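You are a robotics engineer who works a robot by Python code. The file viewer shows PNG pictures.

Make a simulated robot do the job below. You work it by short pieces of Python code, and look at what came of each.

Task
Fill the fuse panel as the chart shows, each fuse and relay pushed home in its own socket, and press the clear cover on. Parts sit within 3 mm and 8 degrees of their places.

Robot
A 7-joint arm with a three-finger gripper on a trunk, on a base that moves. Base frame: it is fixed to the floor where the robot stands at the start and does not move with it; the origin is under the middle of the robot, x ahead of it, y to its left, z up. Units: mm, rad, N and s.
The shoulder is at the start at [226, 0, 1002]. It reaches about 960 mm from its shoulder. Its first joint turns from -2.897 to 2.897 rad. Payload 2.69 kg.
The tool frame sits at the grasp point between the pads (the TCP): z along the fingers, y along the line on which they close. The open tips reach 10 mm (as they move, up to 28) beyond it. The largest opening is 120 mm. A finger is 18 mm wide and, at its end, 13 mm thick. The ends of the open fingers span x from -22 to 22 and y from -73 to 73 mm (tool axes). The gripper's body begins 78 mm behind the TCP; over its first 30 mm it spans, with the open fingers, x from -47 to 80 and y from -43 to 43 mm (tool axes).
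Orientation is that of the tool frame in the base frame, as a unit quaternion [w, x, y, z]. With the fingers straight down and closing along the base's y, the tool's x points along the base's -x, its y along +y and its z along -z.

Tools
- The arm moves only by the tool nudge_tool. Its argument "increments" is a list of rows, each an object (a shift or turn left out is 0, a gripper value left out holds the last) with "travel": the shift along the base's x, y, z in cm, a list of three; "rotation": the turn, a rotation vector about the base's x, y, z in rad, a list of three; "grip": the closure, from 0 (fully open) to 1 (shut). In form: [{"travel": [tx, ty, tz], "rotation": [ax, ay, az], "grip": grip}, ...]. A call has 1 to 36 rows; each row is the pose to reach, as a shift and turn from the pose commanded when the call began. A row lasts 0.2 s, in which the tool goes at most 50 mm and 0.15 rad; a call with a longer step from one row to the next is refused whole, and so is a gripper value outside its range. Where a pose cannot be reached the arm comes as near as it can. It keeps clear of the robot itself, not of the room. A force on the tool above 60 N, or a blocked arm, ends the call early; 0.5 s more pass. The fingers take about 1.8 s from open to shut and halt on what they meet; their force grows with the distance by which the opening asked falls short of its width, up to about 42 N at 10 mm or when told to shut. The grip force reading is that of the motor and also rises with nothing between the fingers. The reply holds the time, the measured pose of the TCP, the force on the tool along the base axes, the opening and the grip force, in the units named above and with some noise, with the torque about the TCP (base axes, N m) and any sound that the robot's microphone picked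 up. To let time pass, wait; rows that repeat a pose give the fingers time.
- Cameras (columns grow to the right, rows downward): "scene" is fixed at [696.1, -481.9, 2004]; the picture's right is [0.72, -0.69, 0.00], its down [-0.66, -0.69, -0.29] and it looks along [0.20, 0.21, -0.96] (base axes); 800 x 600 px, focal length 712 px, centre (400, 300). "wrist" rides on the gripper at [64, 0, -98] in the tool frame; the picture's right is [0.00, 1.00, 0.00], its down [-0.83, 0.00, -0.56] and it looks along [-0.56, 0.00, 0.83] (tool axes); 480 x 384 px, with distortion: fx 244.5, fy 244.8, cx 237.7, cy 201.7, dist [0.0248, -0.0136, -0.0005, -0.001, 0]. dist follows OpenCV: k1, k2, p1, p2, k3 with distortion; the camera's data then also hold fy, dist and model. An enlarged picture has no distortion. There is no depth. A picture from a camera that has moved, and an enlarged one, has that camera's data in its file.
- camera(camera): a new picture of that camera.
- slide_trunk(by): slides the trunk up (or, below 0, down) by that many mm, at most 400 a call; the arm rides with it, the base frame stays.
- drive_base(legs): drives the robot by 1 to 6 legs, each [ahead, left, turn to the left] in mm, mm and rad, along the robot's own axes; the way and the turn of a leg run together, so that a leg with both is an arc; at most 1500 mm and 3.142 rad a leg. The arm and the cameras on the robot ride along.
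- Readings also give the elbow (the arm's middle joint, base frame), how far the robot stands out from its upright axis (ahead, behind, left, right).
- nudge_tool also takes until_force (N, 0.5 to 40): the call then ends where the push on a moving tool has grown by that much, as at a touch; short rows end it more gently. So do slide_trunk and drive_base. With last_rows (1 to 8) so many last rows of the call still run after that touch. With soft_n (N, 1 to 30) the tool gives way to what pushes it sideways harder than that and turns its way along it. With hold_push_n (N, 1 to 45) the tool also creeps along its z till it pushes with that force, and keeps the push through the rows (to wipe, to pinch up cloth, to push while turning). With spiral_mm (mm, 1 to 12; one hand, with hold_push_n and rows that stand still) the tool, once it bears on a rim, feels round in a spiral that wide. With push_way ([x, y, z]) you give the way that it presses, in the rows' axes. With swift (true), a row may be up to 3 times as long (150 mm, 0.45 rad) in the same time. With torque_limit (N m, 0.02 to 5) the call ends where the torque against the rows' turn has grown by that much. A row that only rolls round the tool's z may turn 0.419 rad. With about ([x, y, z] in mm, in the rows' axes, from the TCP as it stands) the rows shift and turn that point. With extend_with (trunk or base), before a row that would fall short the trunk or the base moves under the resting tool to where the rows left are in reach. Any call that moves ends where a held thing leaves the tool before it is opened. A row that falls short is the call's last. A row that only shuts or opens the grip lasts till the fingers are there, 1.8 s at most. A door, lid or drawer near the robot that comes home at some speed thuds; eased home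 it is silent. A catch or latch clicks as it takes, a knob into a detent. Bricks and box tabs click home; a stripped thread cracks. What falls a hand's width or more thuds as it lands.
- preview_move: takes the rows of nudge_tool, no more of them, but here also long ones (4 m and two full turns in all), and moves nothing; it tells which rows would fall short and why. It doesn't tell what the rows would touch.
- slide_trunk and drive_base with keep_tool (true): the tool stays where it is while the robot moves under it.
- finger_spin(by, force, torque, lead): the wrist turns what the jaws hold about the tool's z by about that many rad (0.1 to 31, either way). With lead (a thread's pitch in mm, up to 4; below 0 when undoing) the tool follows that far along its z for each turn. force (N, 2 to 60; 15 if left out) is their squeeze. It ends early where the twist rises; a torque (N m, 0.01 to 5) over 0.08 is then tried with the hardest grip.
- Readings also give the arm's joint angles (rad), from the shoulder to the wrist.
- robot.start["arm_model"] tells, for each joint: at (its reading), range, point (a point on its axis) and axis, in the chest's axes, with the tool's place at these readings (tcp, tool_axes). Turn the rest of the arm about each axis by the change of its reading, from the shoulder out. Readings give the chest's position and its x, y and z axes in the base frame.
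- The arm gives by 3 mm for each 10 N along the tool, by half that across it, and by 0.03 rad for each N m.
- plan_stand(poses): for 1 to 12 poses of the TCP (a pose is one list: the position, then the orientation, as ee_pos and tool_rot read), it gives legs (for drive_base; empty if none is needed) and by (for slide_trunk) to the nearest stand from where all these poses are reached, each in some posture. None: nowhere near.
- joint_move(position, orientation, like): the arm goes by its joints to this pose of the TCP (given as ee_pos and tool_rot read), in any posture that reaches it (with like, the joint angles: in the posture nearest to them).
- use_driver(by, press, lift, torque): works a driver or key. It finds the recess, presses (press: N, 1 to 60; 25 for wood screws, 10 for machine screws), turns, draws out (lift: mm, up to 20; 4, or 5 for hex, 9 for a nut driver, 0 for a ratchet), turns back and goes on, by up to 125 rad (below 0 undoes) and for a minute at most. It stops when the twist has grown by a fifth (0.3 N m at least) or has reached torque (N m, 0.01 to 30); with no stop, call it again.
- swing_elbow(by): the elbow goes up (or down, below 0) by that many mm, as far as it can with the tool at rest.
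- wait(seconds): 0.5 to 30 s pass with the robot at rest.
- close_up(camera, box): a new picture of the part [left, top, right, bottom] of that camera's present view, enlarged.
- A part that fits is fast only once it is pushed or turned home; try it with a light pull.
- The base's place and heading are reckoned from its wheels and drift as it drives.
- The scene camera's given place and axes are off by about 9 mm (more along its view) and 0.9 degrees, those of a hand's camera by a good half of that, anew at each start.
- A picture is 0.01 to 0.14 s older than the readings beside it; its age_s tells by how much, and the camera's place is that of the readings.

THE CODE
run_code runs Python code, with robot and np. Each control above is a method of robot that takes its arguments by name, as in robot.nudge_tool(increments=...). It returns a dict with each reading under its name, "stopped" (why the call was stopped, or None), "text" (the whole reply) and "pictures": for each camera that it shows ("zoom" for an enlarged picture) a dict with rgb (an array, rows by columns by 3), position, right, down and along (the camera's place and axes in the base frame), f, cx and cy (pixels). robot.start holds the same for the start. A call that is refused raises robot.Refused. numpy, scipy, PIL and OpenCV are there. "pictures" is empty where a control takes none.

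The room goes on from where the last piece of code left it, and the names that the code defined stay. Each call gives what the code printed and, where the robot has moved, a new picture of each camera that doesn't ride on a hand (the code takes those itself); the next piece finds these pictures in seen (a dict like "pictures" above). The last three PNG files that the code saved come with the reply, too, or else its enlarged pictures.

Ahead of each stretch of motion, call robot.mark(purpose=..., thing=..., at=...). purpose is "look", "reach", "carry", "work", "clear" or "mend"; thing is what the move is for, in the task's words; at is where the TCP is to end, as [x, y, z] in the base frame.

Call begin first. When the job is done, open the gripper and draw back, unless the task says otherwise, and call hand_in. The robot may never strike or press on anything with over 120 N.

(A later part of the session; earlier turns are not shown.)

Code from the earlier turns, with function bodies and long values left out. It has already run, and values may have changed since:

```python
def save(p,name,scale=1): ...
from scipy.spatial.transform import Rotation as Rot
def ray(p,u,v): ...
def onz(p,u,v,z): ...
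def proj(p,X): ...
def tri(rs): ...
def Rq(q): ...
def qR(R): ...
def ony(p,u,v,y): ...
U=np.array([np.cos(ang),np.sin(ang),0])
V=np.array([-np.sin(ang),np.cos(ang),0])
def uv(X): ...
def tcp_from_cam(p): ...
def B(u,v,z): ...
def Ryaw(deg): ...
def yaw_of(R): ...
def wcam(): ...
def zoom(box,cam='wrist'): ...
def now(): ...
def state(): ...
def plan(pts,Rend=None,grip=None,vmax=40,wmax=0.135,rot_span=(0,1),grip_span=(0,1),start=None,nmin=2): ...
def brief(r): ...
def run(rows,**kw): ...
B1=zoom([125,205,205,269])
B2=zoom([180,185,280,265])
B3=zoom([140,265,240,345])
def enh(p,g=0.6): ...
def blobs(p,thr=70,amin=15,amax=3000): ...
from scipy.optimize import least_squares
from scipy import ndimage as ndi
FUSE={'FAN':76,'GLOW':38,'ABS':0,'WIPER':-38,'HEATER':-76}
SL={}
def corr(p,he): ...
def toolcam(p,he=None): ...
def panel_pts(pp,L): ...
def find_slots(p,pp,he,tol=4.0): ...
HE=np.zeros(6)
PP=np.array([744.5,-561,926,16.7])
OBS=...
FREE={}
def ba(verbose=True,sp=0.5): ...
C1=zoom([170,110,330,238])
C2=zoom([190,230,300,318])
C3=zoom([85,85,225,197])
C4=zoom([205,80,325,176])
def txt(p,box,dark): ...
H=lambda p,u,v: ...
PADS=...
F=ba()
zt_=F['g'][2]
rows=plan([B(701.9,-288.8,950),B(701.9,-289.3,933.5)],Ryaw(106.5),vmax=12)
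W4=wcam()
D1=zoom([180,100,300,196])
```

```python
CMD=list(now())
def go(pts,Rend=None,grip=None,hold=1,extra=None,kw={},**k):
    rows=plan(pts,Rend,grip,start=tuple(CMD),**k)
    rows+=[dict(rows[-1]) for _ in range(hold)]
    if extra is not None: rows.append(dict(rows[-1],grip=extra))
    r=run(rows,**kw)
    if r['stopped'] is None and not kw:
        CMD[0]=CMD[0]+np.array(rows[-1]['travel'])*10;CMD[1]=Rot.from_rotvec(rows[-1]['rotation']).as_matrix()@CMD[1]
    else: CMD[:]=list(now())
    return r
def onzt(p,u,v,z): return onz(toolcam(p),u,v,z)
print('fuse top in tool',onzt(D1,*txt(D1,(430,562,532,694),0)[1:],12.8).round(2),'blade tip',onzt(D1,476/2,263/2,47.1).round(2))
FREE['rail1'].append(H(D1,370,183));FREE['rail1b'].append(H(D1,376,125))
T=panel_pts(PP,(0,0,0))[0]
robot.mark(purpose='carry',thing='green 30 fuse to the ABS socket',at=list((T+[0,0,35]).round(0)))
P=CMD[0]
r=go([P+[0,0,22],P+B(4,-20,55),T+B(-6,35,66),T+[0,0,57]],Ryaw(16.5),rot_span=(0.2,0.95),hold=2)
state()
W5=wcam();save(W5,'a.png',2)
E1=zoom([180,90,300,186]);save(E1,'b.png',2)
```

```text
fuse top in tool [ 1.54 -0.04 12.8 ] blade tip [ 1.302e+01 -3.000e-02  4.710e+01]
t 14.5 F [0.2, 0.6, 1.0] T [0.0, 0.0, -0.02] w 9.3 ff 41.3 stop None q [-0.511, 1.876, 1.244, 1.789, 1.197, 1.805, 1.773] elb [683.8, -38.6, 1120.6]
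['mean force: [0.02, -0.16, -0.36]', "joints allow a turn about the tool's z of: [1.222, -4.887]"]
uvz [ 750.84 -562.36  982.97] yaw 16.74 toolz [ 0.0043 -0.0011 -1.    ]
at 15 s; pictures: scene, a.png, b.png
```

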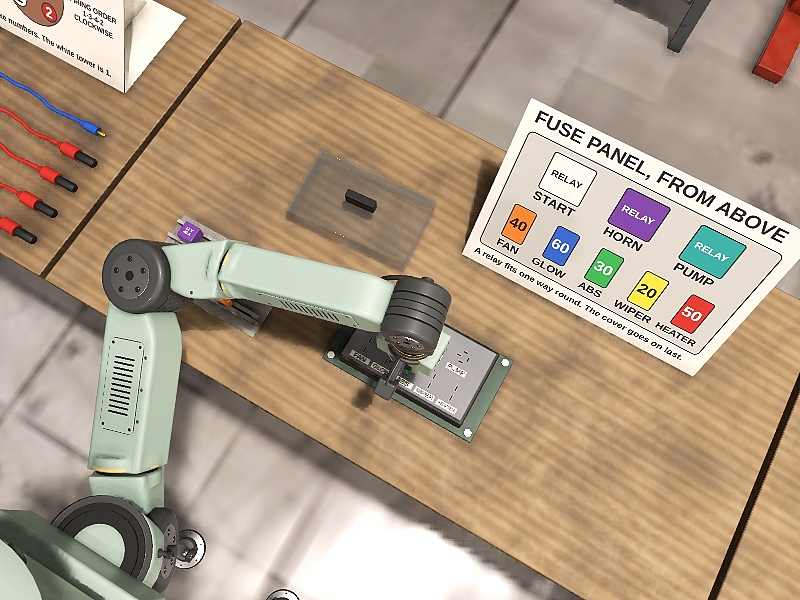

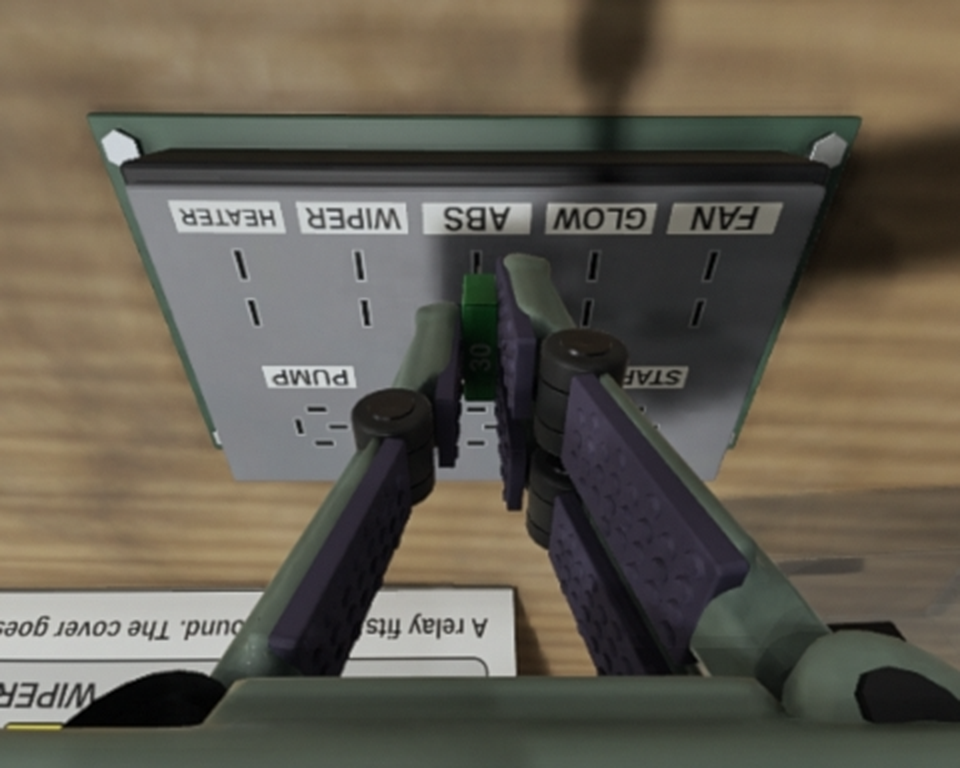

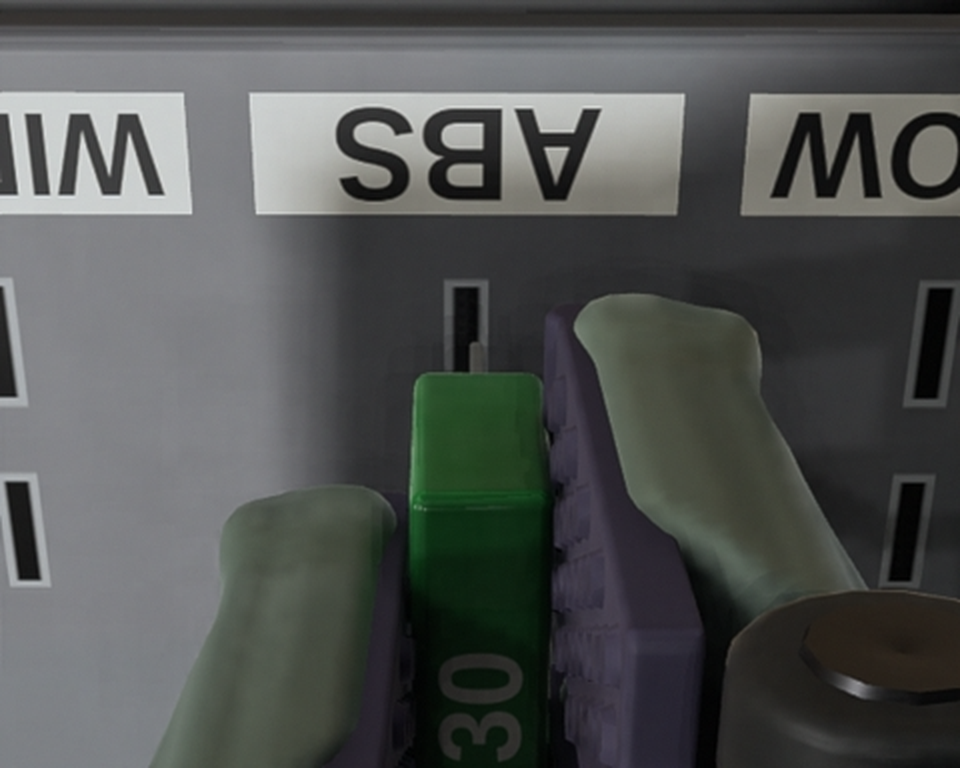

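```python
def panel_views(boxes=((100,110,250,230),(230,110,380,230))):
    ps=[zoom(b) for b in boxes];o=[]
    for p in ps: o+=find_slots(p,PP,HE,3.0)
    return ps,o
def fit_local(o,he=None,freez=True):
    he=HE if he is None else he
    def res(x): return np.concatenate([(proj(corr(p,he),panel_pts(x,SL[k]))[0]-[u,v])/p['f']*1000 for p,k,u,v in o]+[[(x[2]-PP[2])/(3 if freez else .01),(x[3]-PP[3])/1]])
    s=least_squares(res,PP.copy(),loss='soft_l1');return s.x,np.sqrt(np.mean(s.fun**2))
ps,o5=panel_views();print([(k) for p,k,u,v in o5]);print(fit_local(o5))
OBS+=o5
F=ba()
print(fit_local(o5))
for p,k,u,v in o5: print(k,(uv(onz(corr(p,HE),u,v,PP[2]))-uv(panel_pts(PP,SL[k])[0])).round(1))
print('ABS near slot outer end',uv(onz(corr(E1,HE),466/2,287/2,PP[2])))
print('fuse top in tool',onzt(E1,*txt(E1,(430,642,532,766),0)[1:],12.8).round(2),'blade tip',onzt(E1,477/2,343/2,47.1).round(2))
```

```text
['WIPERn', 'WIPERf', 'HEATERn', 'HEATERf', 'HORNn', 'HORNf', 'PUMPn', 'PUMPf', 'PUMPr', 'PUMPl', 'FANn', 'FANf', 'GLOWn', 'GLOWf', 'HORNn', 'HORNf']
(array([ 750.1725828 , -563.21578855,  924.40747615,   16.57165808]), np.float64(0.592735025370959))
rms 0.5 max 2.2
he [-2.59 -1.93  0.23] [-0.35 -0.3   0.06] sd [0.34 0.26 3.99] [0.08 0.09 0.1 ]
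panel [ 751.19 -563.42  924.68   16.45] [0.44 0.39 4.01 0.11] bolt [ 26.9 -35.5  63.7 123.2] pad [ 8.96 12.95  0.16  9.89 28.14]
g [ 701.3 -288.8  919.6]
y [ 700.9 -205.   919.2]
r [ 700.7 -162.8  918.9]
b [ 700.5 -121.   918.8]
w [ 766.6 -270.2  923.4]
rail1 [ 709.1 -310.3  896.6]
rail2 [ 693.5 -310.4  896.7]
rail1b [ 709.1 -310.3  882.4]
railend [692.4 -99.1 896.4]
railend2 [749.3 -99.3 896.6]
wc [ 753.3 -256.9  922.5]
dp [[-0.03, -0.0, 0.11], [-0.21, -0.04, -1.02], [0.96, 0.06, 0.7], [-0.65, 0.04, 0.22], [-0.06, -0.06, -0.01]]
(array([ 750.2438023 , -563.17083872,  923.94351085,   16.51064996]), np.float64(0.4841334905704526))
WIPERn [-1.2  0.5  0. ]
WIPERf [-1.4  0.4  0. ]
HEATERn [-1.3  0.7  0. ]
HEATERf [-1.3  0.7  0. ]
HORNn [-1.4  0.2  0. ]
HORNf [-1.3  0.2  0. ]
PUMPn [-1.4  0.6  0. ]
PUMPf [-1.3  0.6  0. ]
PUMPr [-1.3  0.7  0. ]
PUMPl [-1.4  0.6  0. ]
FANn [-1.3 -0.1  0. ]
FANf [-1.3 -0.1  0. ]
GLOWn [-1.4  0.1  0. ]
GLOWf [-1.4  0.   0. ]
HORNn [-1.4  0.3  0. ]
HORNf [-1.3  0.2  0. ]
ABS near slot outer end [ 737.3 -563.2  924.7]
fuse top in tool [ 1.01 -0.02 12.8 ] blade tip [13.04  0.09 47.1 ]
at 15 s; pictures: 058_zoom.png, 059_zoom.png
```

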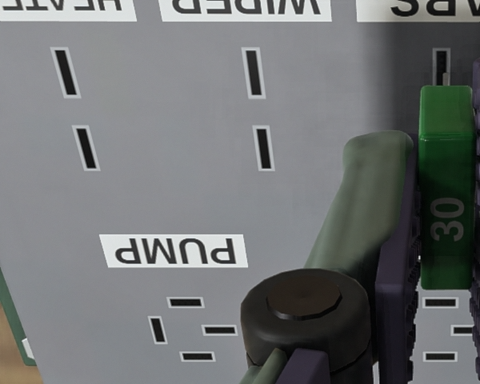

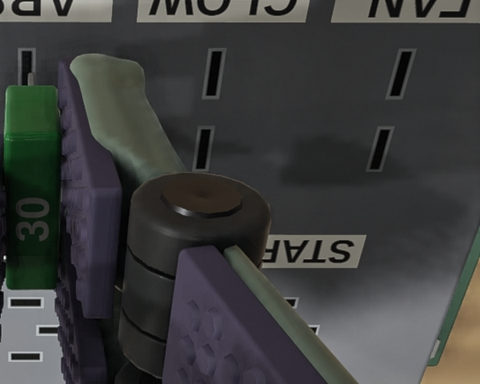

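```python
PL=fit_local(o5)[0]
def offset(tip_tool,target):
    P,R=now();d=target-(P+R@np.array(tip_tool));print('offset uvz',np.array([d@U,d@V,d[2]]).round(2));return d
d=offset((0.8,0.05,47.1),panel_pts(PL,(0,0,0))[0])
robot.mark(purpose='work',thing='push the green 30 fuse into the ABS socket',at=list((CMD[0]+d+[0,0,-12.7]).round(0)))
zs=[-4,-7.5,-10,-12,-14,-16,-18]
rows=[dict(travel=[d[0]/10,d[1]/10,z/10]) for z in zs]
r=run(rows,until_force=5)
state()
E2=zoom([180,90,300,186]);save(E2,'b.png',2)
```

```text
offset uvz [  0.    -0.79 -11.93]
t 16.6 F [-0.9, 0.9, -2.6] T [0.06, 0.01, 0.04] w 9.3 ff 41.5 stop stopped in row 7: the force on the tool changed by as much as was asked; the commanded pose now lies on the row's line, as far along as the tool got q [-0.515, 1.855, 1.265, 1.813, 1.218, 1.784, 1.765] elb [687.8, -37.1, 1115.0]
["joints allow a turn about the tool's z of: [1.222, -4.887]", "stopped in row 7: the force on the tool changed by as much as was asked; the commanded pose now lies on the row's line, as far along as the tool got"]
uvz [ 752.8  -562.71  966.1 ] yaw 16.79 toolz [ 4.7e-03  5.0e-04 -1.0e+00]
at 17 s; pictures: scene, b.png
```

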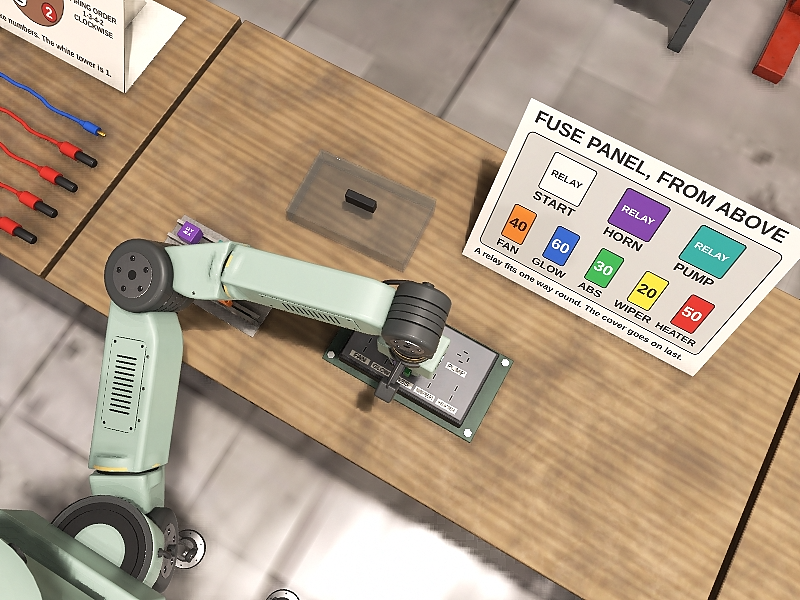

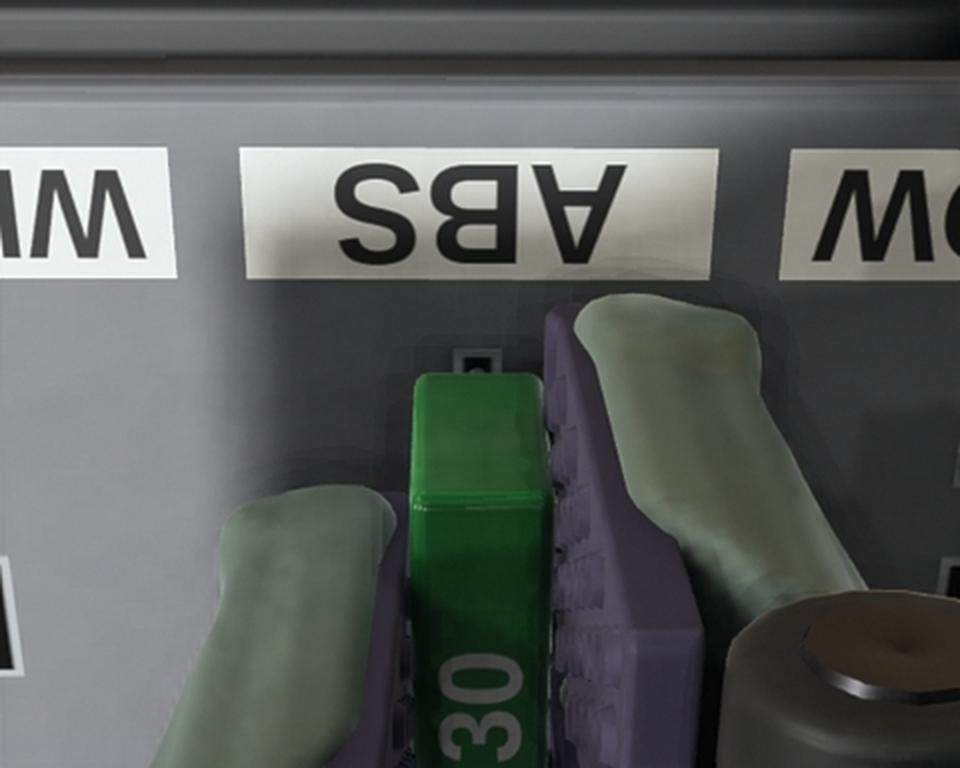

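```python
def rel_pose(boxes=((70,110,230,238),(250,110,410,238)),show=True):
    # tool pose in the panel's own frame, from the slots alone
    ps,o=panel_views(boxes);x,e=fit_local(o);P,R=tcp_from_cam(ps[0])
    Rp=Rot.from_euler('z',x[3],degrees=True).as_matrix();rel=Rp.T@(P-B(*x[:3]))
    print('n',len(o),'rms %.2f'%e,'TCP in panel',rel.round(2),'yaw rel %.2f'%(yaw_of(R)-x[3]),'panel',x.round(2));return rel,x,o
def last_png(*ps):
    for n,p in zip('abc',ps): save(p,n+'.png',2)
rel,x,_=rel_pose()
rows=[dict(travel=[0,0,-z/10]) for z in np.arange(2,19,2)]
r=run(rows,until_force=28)
state();rel,x,_=rel_pose()
E3=zoom([180,90,300,186]);last_png(E3)
```

```text
n 11 rms 0.49 TCP in panel [ 0.62  0.   42.53] yaw rel 0.28 panel [ 752.18 -562.71  923.58   16.51]
t 18.6 F [-0.8, 3.1, 20.5] T [0.13, 0.0, 0.08] w 9.3 ff 42.2 stop None q [-0.515, 1.843, 1.278, 1.822, 1.23, 1.773, 1.766] elb [686.6, -37.2, 1110.7]
["joints allow a turn about the tool's z of: [1.222, -4.887]", 'heard: snap']
uvz [ 750.91 -562.46  960.82] yaw 16.51 toolz [ 0.0034 -0.0011 -1.    ]
n 10 rms 0.40 TCP in panel [ 0.37  0.06 35.68] yaw rel 0.04 panel [ 750.54 -562.52  925.14   16.47]
at 19 s; pictures: scene, a.png
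```

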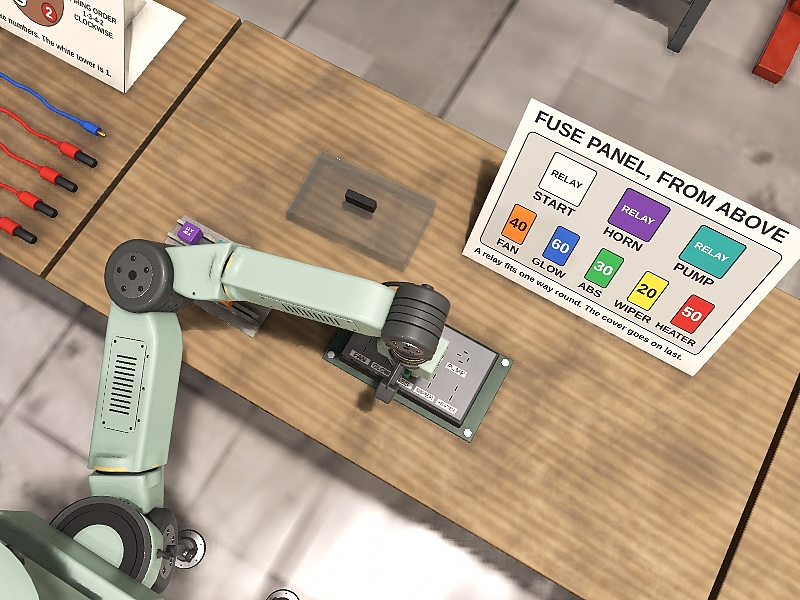

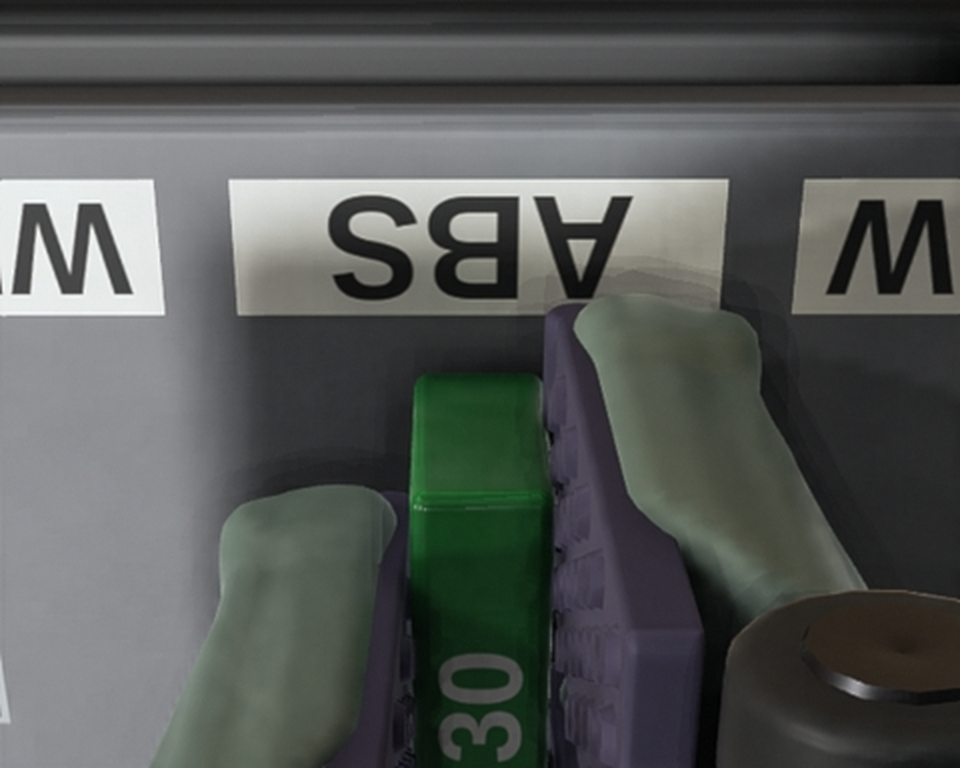

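```python
print('body lower edge in panel u', (onz(corr(E3,HE),480/2,375/2,x[2])-B(*x[:3]))@U)
robot.mark(purpose='work',thing='ease off and check the green 30 fuse with a light pull',at=list(now()[0].round(0)))
rows=[dict(travel=[0,0,z/10]) for z in (3.5,7,7,7)]
r=run(rows)
rel,x,_=rel_pose();last_png(zoom([180,90,300,186]))
```

```text
body lower edge in panel u -14.102794772792672
t 19.5 F [-2.2, 1.5, 5.9] T [0.09, -0.06, 0.1] w 9.3 ff 41.6 stop None q [-0.515, 1.845, 1.276, 1.82, 1.227, 1.777, 1.766] elb [686.6, -37.2, 1110.7]
['mean force: [-2.34, 2.08, 6.14]', "joints allow a turn about the tool's z of: [1.222, -4.887]"]
n 10 rms 0.55 TCP in panel [ 0.4   0.07 35.67] yaw rel 0.01 panel [ 751.49 -564.3   924.1    16.47]
at 20 s; pictures: scene, a.png
```

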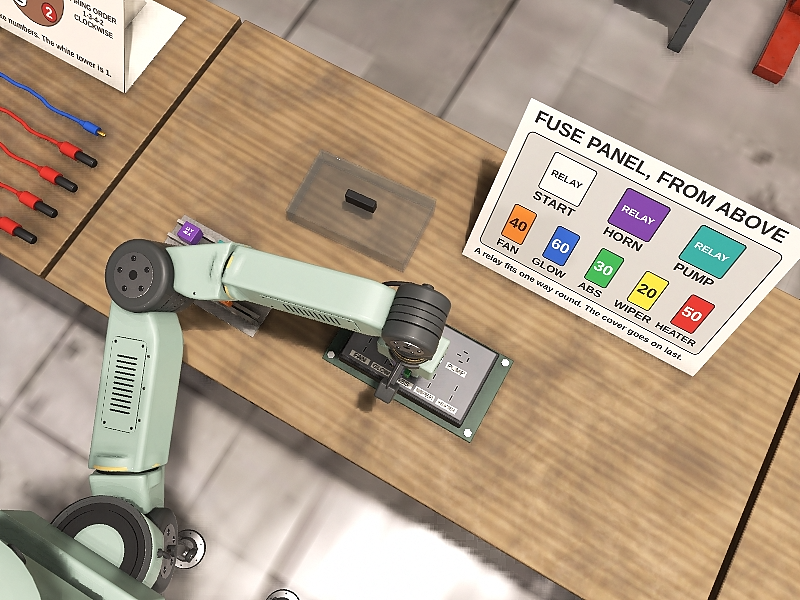

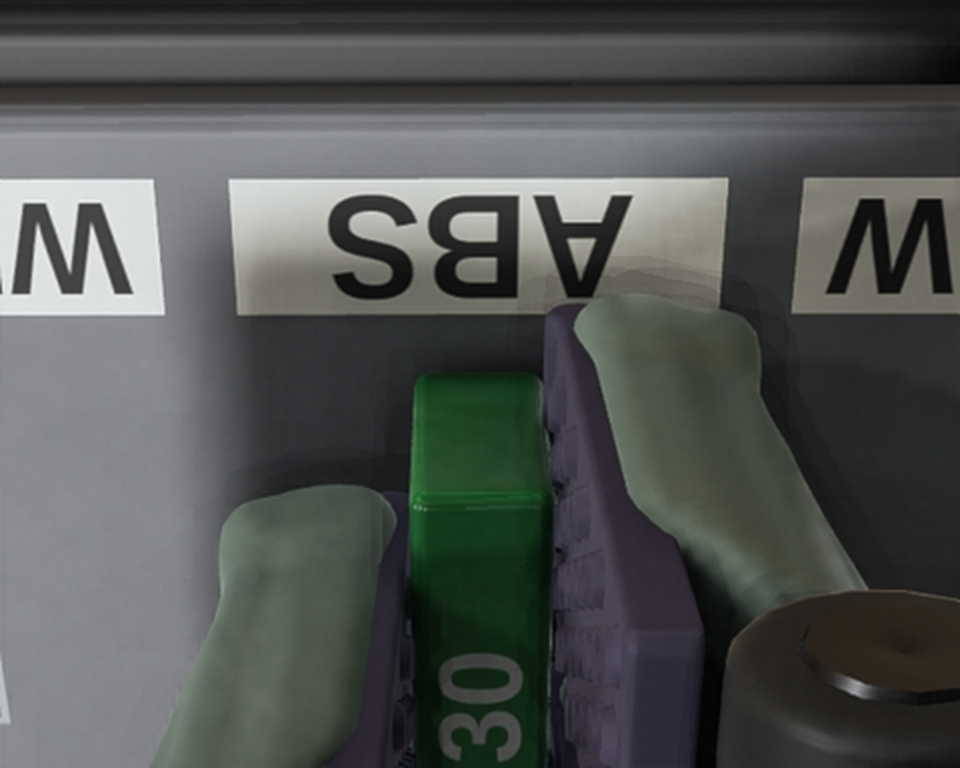

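```python
r=run([dict(travel=[0,0,z/10]) for z in (3,5.5,5.5)])
rel,x,_=rel_pose()
assert rel[2]<36.3
P,R=now();CMD[:]=[B(751.0,-563.2,P[2]+1.5),Rot.from_euler('z',0.15,degrees=True).as_matrix()@R]
robot.mark(purpose='clear',thing='green 30 fuse',at=list((CMD[0]+[0,0,35]).round(0)))
r=run([dict(grip=0.83)])
r=go([CMD[0]+[0,0,32]],vmax=22,hold=0)
Wg=wcam()
robot.mark(purpose='reach',thing='orange 40 fuse',at=list(B(701.1,-247,933).round(0)))
r=go([B(748,-520,1000),B(742,-440,992)],Ryaw(68),grip=0.8,hold=0)
state()
W6=wcam();last_png(Wg,W6)
```

```text
t 20.2 F [-2.2, 2.5, -5.1] T [0.1, 0.03, 0.11] w 9.3 ff 41.6 stop None q [-0.513, 1.845, 1.276, 1.817, 1.223, 1.778, 1.768] elb [686.6, -37.2, 1110.7]
["joints allow a turn about the tool's z of: [1.222, -4.887]"]
n 10 rms 0.39 TCP in panel [ 6.700e-01 -3.000e-02  3.578e+01] yaw rel 0.01 panel [ 751.8  -562.44  924.84   16.53]
t 21.3 F [-0.1, 0.1, 0.1] T [-0.02, 0.0, 0.01] w 20.0 ff 0.4 stop None q [-0.513, 1.845, 1.276, 1.817, 1.223, 1.778, 1.766] elb [686.6, -37.2, 1110.7]
['mean force: [-0.17, 0.46, -0.05]', "joints allow a turn about the tool's z of: [1.222, -4.887]"]
t 22.5 F [0.1, 0.0, 0.5] T [0.0, 0.04, -0.01] w 20.0 ff 0.0 stop None q [-0.497, 1.888, 1.232, 1.761, 1.18, 1.826, 1.78] elb [688.4, -45.8, 1126.7]
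["joints allow a turn about the tool's z of: [1.222, -4.887]"]
t 24.7 F [0.6, 0.3, 1.1] T [-0.04, 0.01, -0.04] w 23.6 ff 0.1 stop None q [-0.88, 1.936, 1.203, 1.925, 1.096, 1.761, 1.096] elb [585.6, 29.3, 1143.1]
["joints allow a turn about the tool's z of: [1.92, -4.189]"]
uvz [ 742.16 -440.56  993.13] yaw 67.70 toolz [ 0.0037 -0.0024 -1.    ]
at 25 s; pictures: scene, a.png, b.png
```

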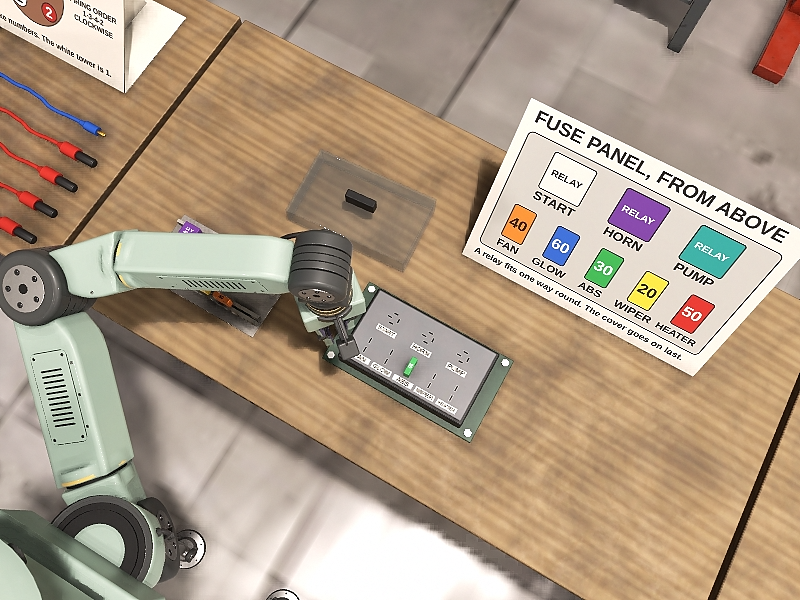

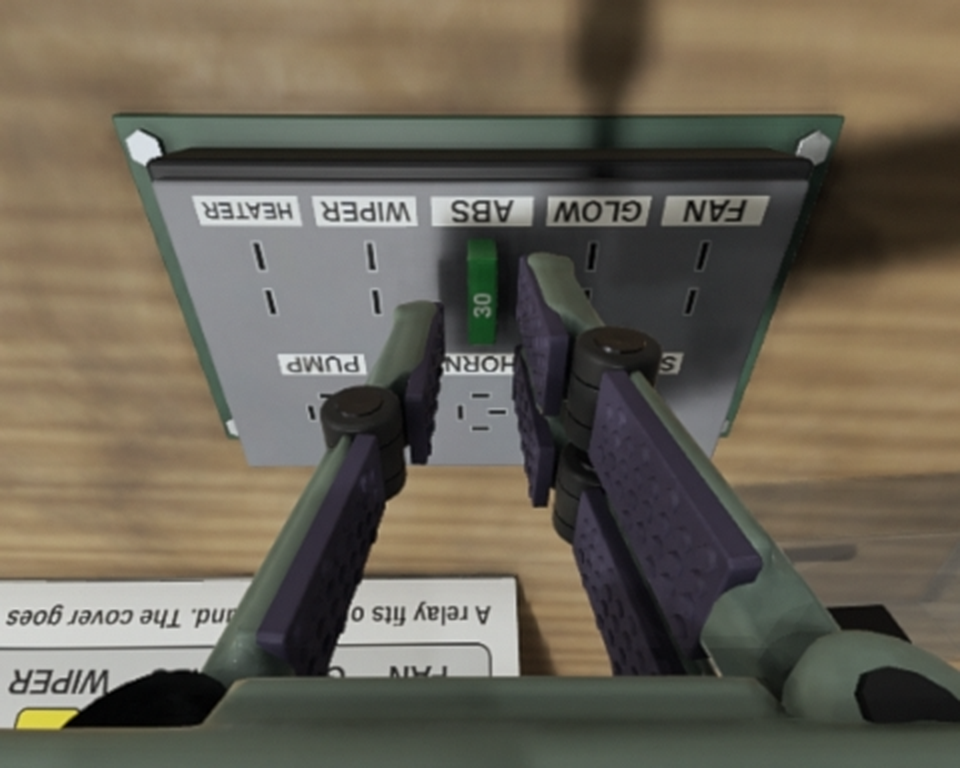

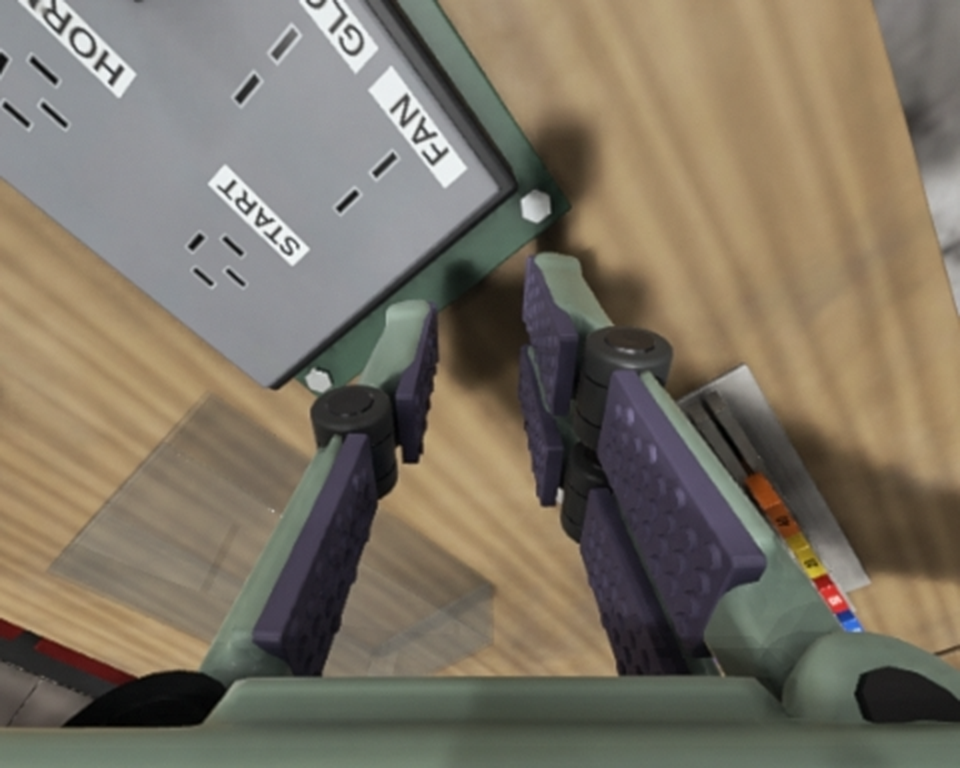

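```python
ps,o6=panel_views(((0,0,140,112),(80,60,220,172)));print([q[1] for q in o6]);OBS+=o6
F=ba(sp=0.7)
FT={'g':F['g'],'y':F['y'],'r':F['r'],'b':F['b'],'o':(F['g']+F['y'])/2}
def pick_fuse(k,name,via):
    G=FT[k].copy();G[2]=932.6
    robot.mark(purpose='reach',thing=name,at=list(G.round(0)))
    r=go(via+[G+B(0,-6,42),G+[0,0,20],G],Ryaw(106.5),grip=0.8,rot_span=(0,0.7),hold=1,extra=1.0,vmax=36)
    state();return r
r=pick_fuse('o','orange 40 fuse',[B(718,-340,988)])
D2=zoom([180,120,300,216]);last_png(wcam(),D2)
```

```text
['GLOWf', 'HORNn', 'HORNf', 'HORNl', 'FANn', 'FANf', 'STARTn', 'STARTf', 'STARTr', 'STARTl']
rms 0.46 max 2.2
he [-2.57 -1.96  0.16] [-0.33 -0.28  0.02] sd [0.34 0.26 3.99] [0.08 0.09 0.11]
panel [ 751.15 -563.55  925.     16.53] [0.48 0.44 4.02 0.11] bolt [ 26.8 -35.6  63.6 123.2] pad [ 8.97 12.97  0.19  9.94 28.25]
g [ 701.1 -288.7  919. ]
y [ 700.7 -204.2  918.2]
r [ 700.5 -161.5  917.8]
b [ 700.2 -119.1  917.4]
w [ 766.6 -269.9  922.9]
rail1 [ 709.  -310.2  896.1]
rail2 [ 693.3 -310.3  896.2]
rail1b [ 709.  -310.3  881.8]
railend [692.  -97.4 895. ]
railend2 [749.4 -97.1 895. ]
wc [ 753.3 -256.5  921.8]
dp [[0.07, -0.19, 0.44], [-0.37, -0.14, -1.35], [1.06, -0.01, 1.0], [0.43, 0.48, -0.17], [-0.92, 0.03, 0.11], [-0.26, -0.16, -0.03]]
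t 27.8 F [-0.4, 0.3, 0.6] T [-0.01, -0.01, 0.0] w 9.1 ff 38.7 stop None q [-1.415, 1.822, 1.241, 2.101, 1.19, 1.719, 0.831] elb [410.0, 86.4, 1105.6]
['mean force: [-0.25, 0.15, 0.03]', "joints allow a turn about the tool's z of: [2.269, -0.873]"]
uvz [ 702.42 -246.8   934.14] yaw 106.19 toolz [ 0.0023  0.0069 -1.    ]
at 28 s; pictures: scene, a.png, b.png
```

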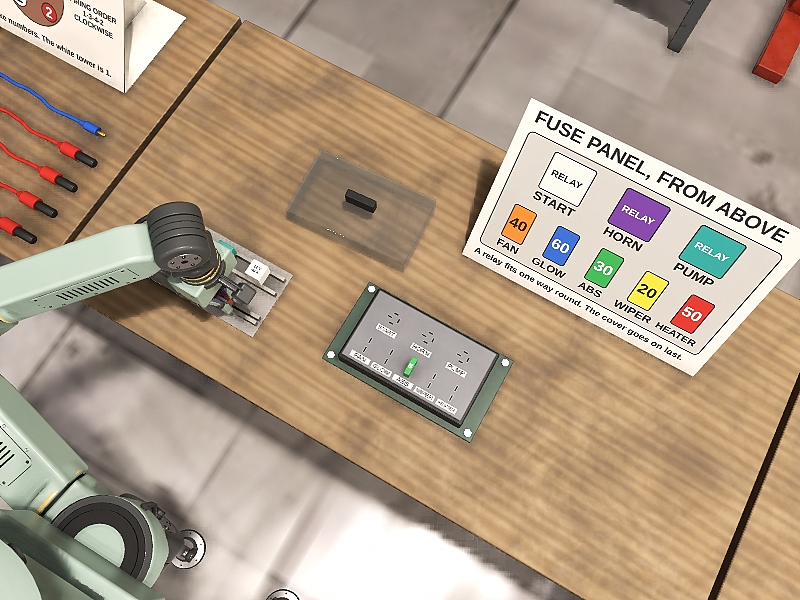

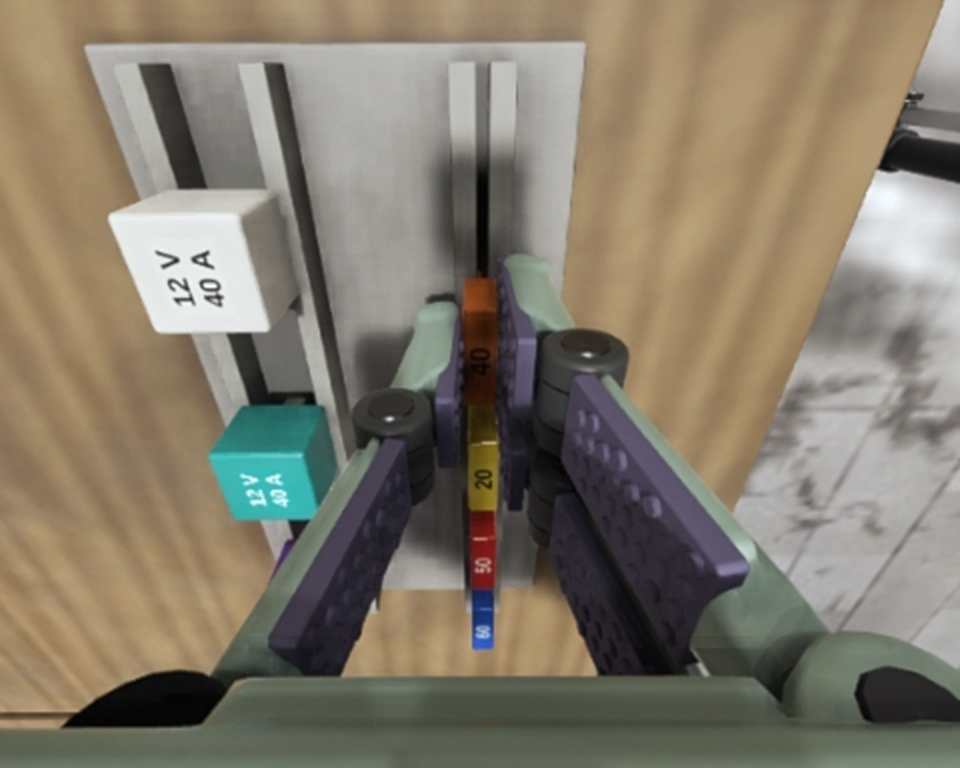

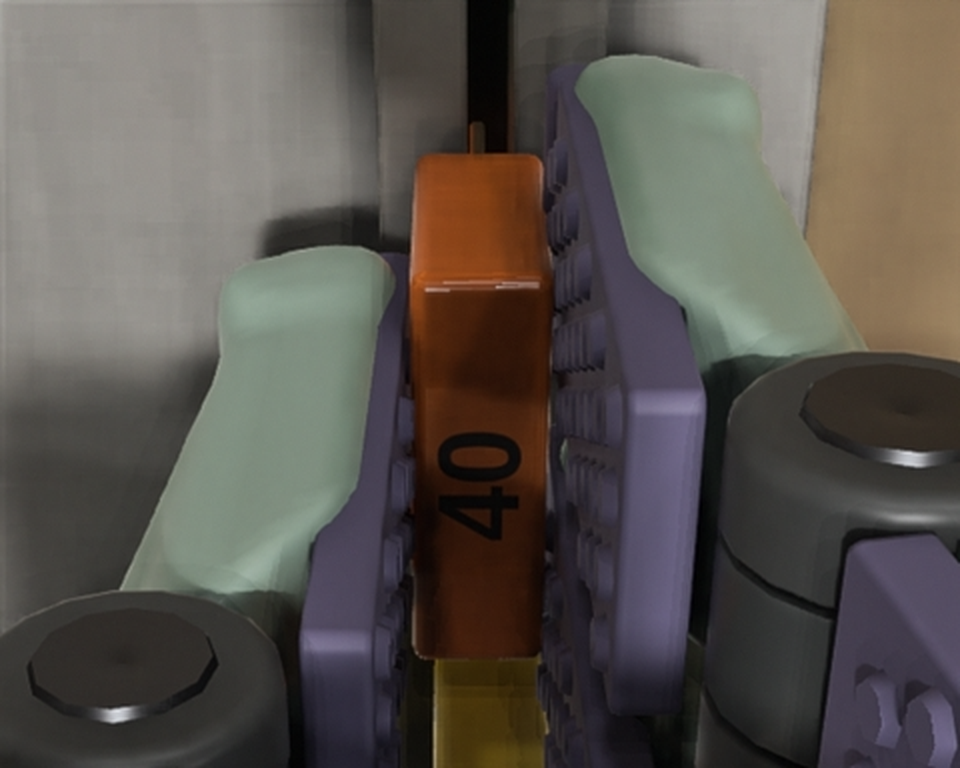

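```python
XT=onzt(E1,477/2,343/2,48.4)[0];HS=XT-0.5;print('half span',HS)
gtop=onzt(E1,480/2,497/2,13.7);gbot=onzt(E1,480/2,373/2,35.68);print(gtop,gbot)
def inhand(p,tip,z=48.4):
    t=onzt(p,tip[0]/2,tip[1]/2,z);return np.array([t[0]-HS,t[1],z])
IH=inhand(D2,(477,123));print(IH,onzt(D2,480/2,279/2,13.7),onzt(D2,480/2,154/2,35.68),onzt(D2,480/2,658/2,13.7))
PLm=np.array([751.1,-563.1,924.6,16.5])
def carry_fuse(key,name,IH,lift=55):
    T=panel_pts(PLm,(0,FUSE[key],0))[0]
    Rr=Ryaw(16.5);E=T-Rr@IH
    robot.mark(purpose='carry',thing=name+' to the '+key+' socket',at=list((E-[0,0,12.7]).round(0)))
    P=CMD[0];top=1000
    return go([P+[0,0,24],P+B(3,-20,60),np.r_[(E+B(-5,32,0))[:2],top],E+[0,0,18],E+[0,0,5]],Rr,rot_span=(0.2,0.85),hold=2)
r=carry_fuse('FAN','orange 40 fuse',IH)
state()
rel,x,_=rel_pose(((70,110,230,238),(170,110,330,238)))
E1b=zoom([180,90,300,186]);last_png(wcam(),E1b)
```

```text
half span 12.157836600820346
[14.76977355 -0.19050699 13.7       ] [14.77351323  0.11231376 35.68      ]
[-0.96985515  0.07696785 48.4       ] [13.41076349 -0.18366879 13.7       ] [13.3354283   0.11954984 35.68      ] [-14.51068915  -0.043175    13.7       ]
t 31.6 F [0.2, -0.4, 1.0] T [0.02, 0.02, 0.02] w 9.1 ff 42.1 stop None q [-0.723, 1.866, 1.216, 1.885, 1.173, 1.792, 1.894] elb [633.1, 6.6, 1118.6]
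['mean force: [-0.36, 0.14, -0.59]', "joints allow a turn about the tool's z of: [1.047, -4.887]"]
uvz [ 751.71 -487.5   978.8 ] yaw 16.09 toolz [ 0.0031 -0.0069 -1.    ]
n 9 rms 1.54 TCP in panel [ 1.8  75.35 52.92] yaw rel -0.56 panel [ 750.51 -562.86  925.89   16.65]
at 32 s; pictures: scene, a.png, b.png
```

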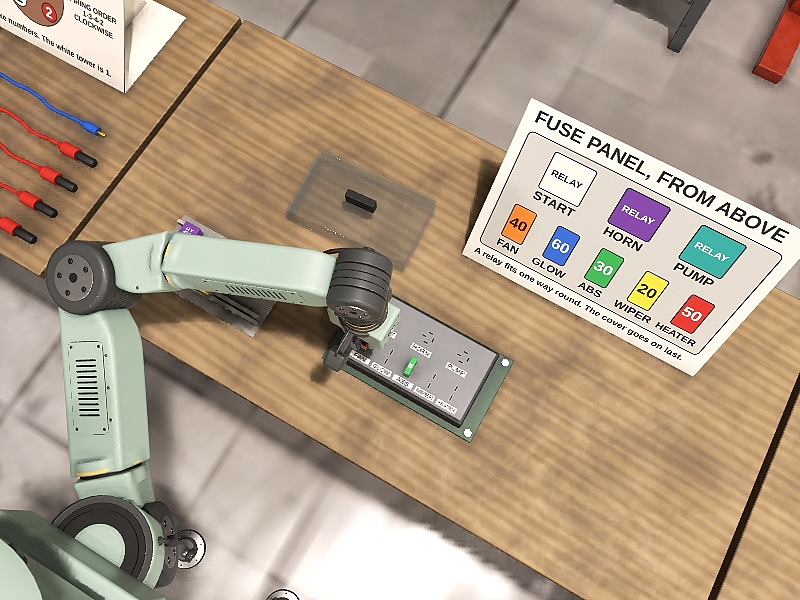

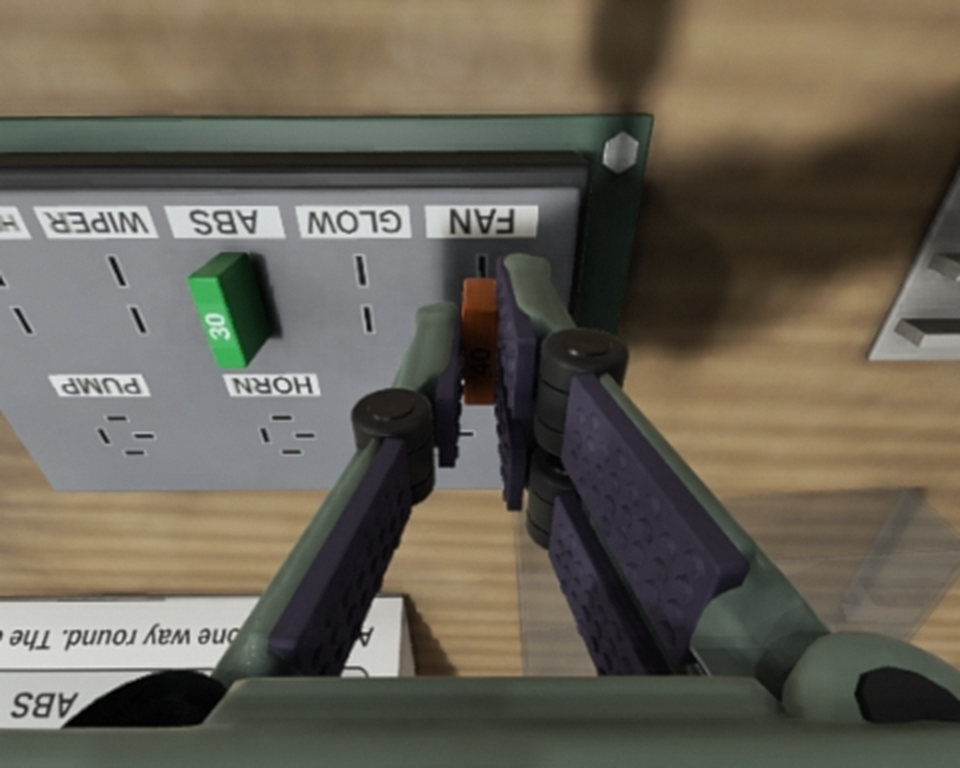

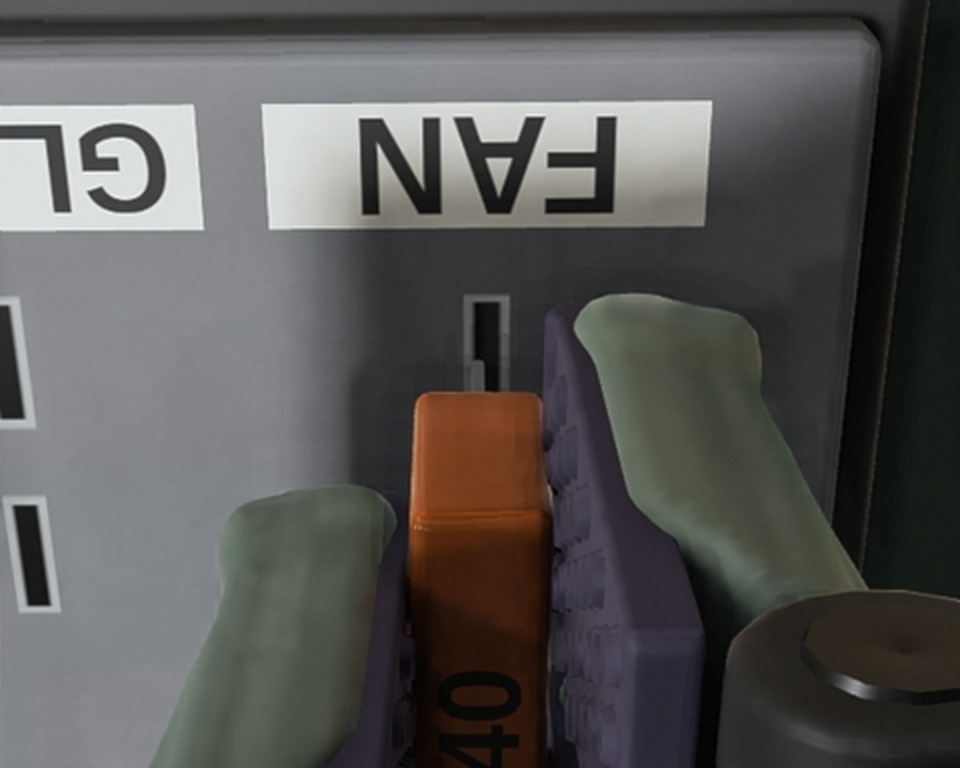

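```python
RP=Rot.from_euler('z',16.5,degrees=True).as_matrix()
def pnp(o,verbose=True,so=0.004):
    P,R=tcp_from_cam(o[0][0]);t0=RP.T@(P-B(*PLm[:3]));R0=RP.T@R
    def res(x):
        Rt=Rot.from_rotvec(x[3:]).as_matrix()@R0
        r=[(proj(toolcam(p),Rt.T@(np.array(SL[k])-x[:3]))[0]-[u,v])/p['f']/0.0005 for p,k,u,v in o]
        return np.concatenate(r+[x[3:]/so])
    s=least_squares(res,np.r_[t0,0,0,0],loss='cauchy',f_scale=1.5);x=s.x
    Rt=Rot.from_rotvec(x[3:]).as_matrix()@R0
    e=np.linalg.norm(s.fun[:-3].reshape(-1,2),axis=1)
    if verbose: print('n',len(o),'res',{q[1]:round(float(v),1) for q,v in zip(o,e) if v>2},'med %.2f'%np.median(e),'TCP',x[:3].round(2),'yaw %.2f'%yaw_of(Rt),'toolz',Rt[:2,2].round(4))
    return x[:3],Rt
def look_panel(boxes=((10,105,170,233),(120,105,280,233),(200,105,360,233),(310,105,470,233))):
    ps,o=panel_views(boxes);return pnp(o)
pnp(o5);pnp(o6)
t,Rt=look_panel()
tip=t+Rt@IH;print('blade centre in panel',(tip-[0,76,0]).round(2))
```

```text
n 16 res {} med 0.79 TCP [ 1.03  1.03 59.11] yaw 0.15 toolz [-0.0015 -0.0037]
n 10 res {} med 0.75 TCP [ -7.25 123.51  68.28] yaw 51.10 toolz [-0.0028 -0.0034]
n 18 res {'FANn': 13.7} med 0.61 TCP [ 1.82 75.57 52.9 ] yaw -0.54 toolz [ 0.0006 -0.0103]
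blade centre in panel [ 2.82 -0.86  4.5 ]
at 32 s; pictures: 105_zoom.png, 106_zoom.png, 107_zoom.png
```

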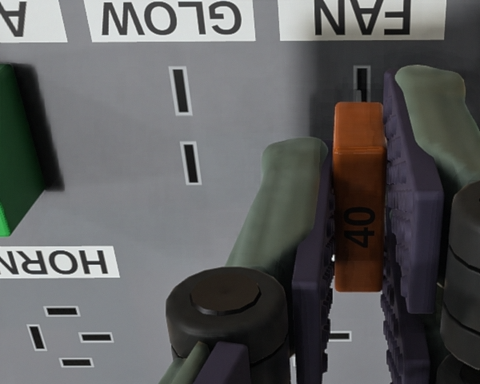

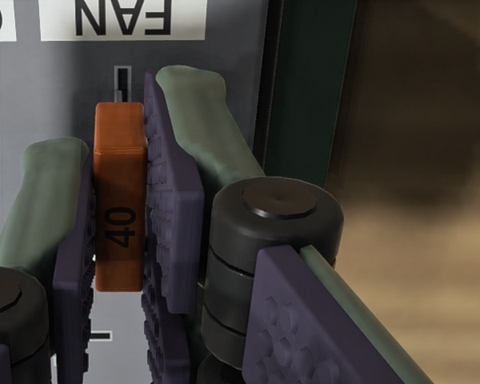

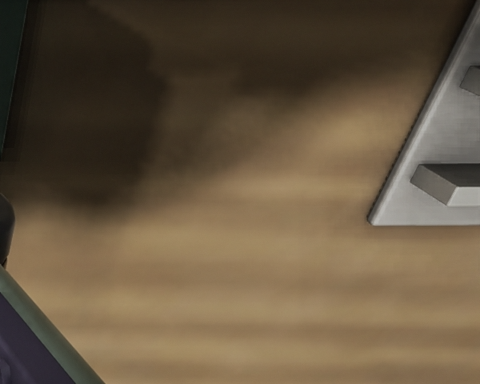

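```python
def quiet(fn,*a,**k): return fn(*a,**k)
def align_and_enter(t,Rt,IH,target,yaw=0,depth=7,f=5):
    Rd=Ryaw(yaw);Rd=Rot.from_rotvec([-0.002,0,0]).as_matrix()@Rd
    rv=RP@Rot.from_matrix(Rd@Rt.T).as_rotvec()
    d=np.array(target,float)-Rd@IH-t;print('correct',d.round(2),np.degrees(rv).round(2));d=RP@d
    h=-d[2]
    zs=[-max(0,(h-3)*0.5),-max(0,h-2.5)]+list(-np.arange(h-1,h+depth+0.1,2))
    rows=[dict(travel=[float(d[0]/10),float(d[1]/10),float(z/10)],rotation=[float(v) for v in rv]) for z in zs]
    r=run(rows,until_force=f);return r
def press(dist,f=30):
    n=int(np.ceil(dist/3));rows=[dict(travel=[0,0,-float(z)/10]) for z in np.linspace(0,dist,n+1)[1:]]
    rows.append(dict(rows[-1]));return run(rows,until_force=f)
T=panel_pts(PLm,(0,76,0))[0]
robot.mark(purpose='work',thing='push the orange 40 fuse into the FAN socket',at=list((T+[0,0,35.7]).round(0)))
r=align_and_enter(t,Rt,IH,(0,76,0))
t,Rt=look_panel();tip=t+Rt@IH;print('blade centre',(tip-[0,76,0]).round(2))
if tip[2]<-3:
    r=press(t[2]-35.7+10)
    t,Rt=look_panel()
last_png(zoom([180,90,300,186]))
```

```text
correct [-2.79  0.45 -4.5 ] [0.45 0.17 0.54]
t 33.6 F [1.6, -0.4, 1.0] T [-0.03, -0.04, 0.03] w 9.1 ff 41.8 stop stopped in row 7: the force on the tool changed by as much as was asked; the commanded pose now lies on the row's line, as far along as the tool got q [-0.728, 1.864, 1.223, 1.913, 1.183, 1.782, 1.871] elb [630.5, 11.9, 1117.2]
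["joints allow a turn about the tool's z of: [1.222, -4.887]", "stopped in row 7: the force on the tool changed by as much as was asked; the commanded pose now lies on the row's line, as far along as the tool got"]
n 13 res {} med 0.63 TCP [-1.45 76.03 45.95] yaw 0.02 toolz [ 0.0096 -0.0026]
blade centre [-0.01 -0.02 -2.44]
at 34 s; pictures: scene, a.png
```

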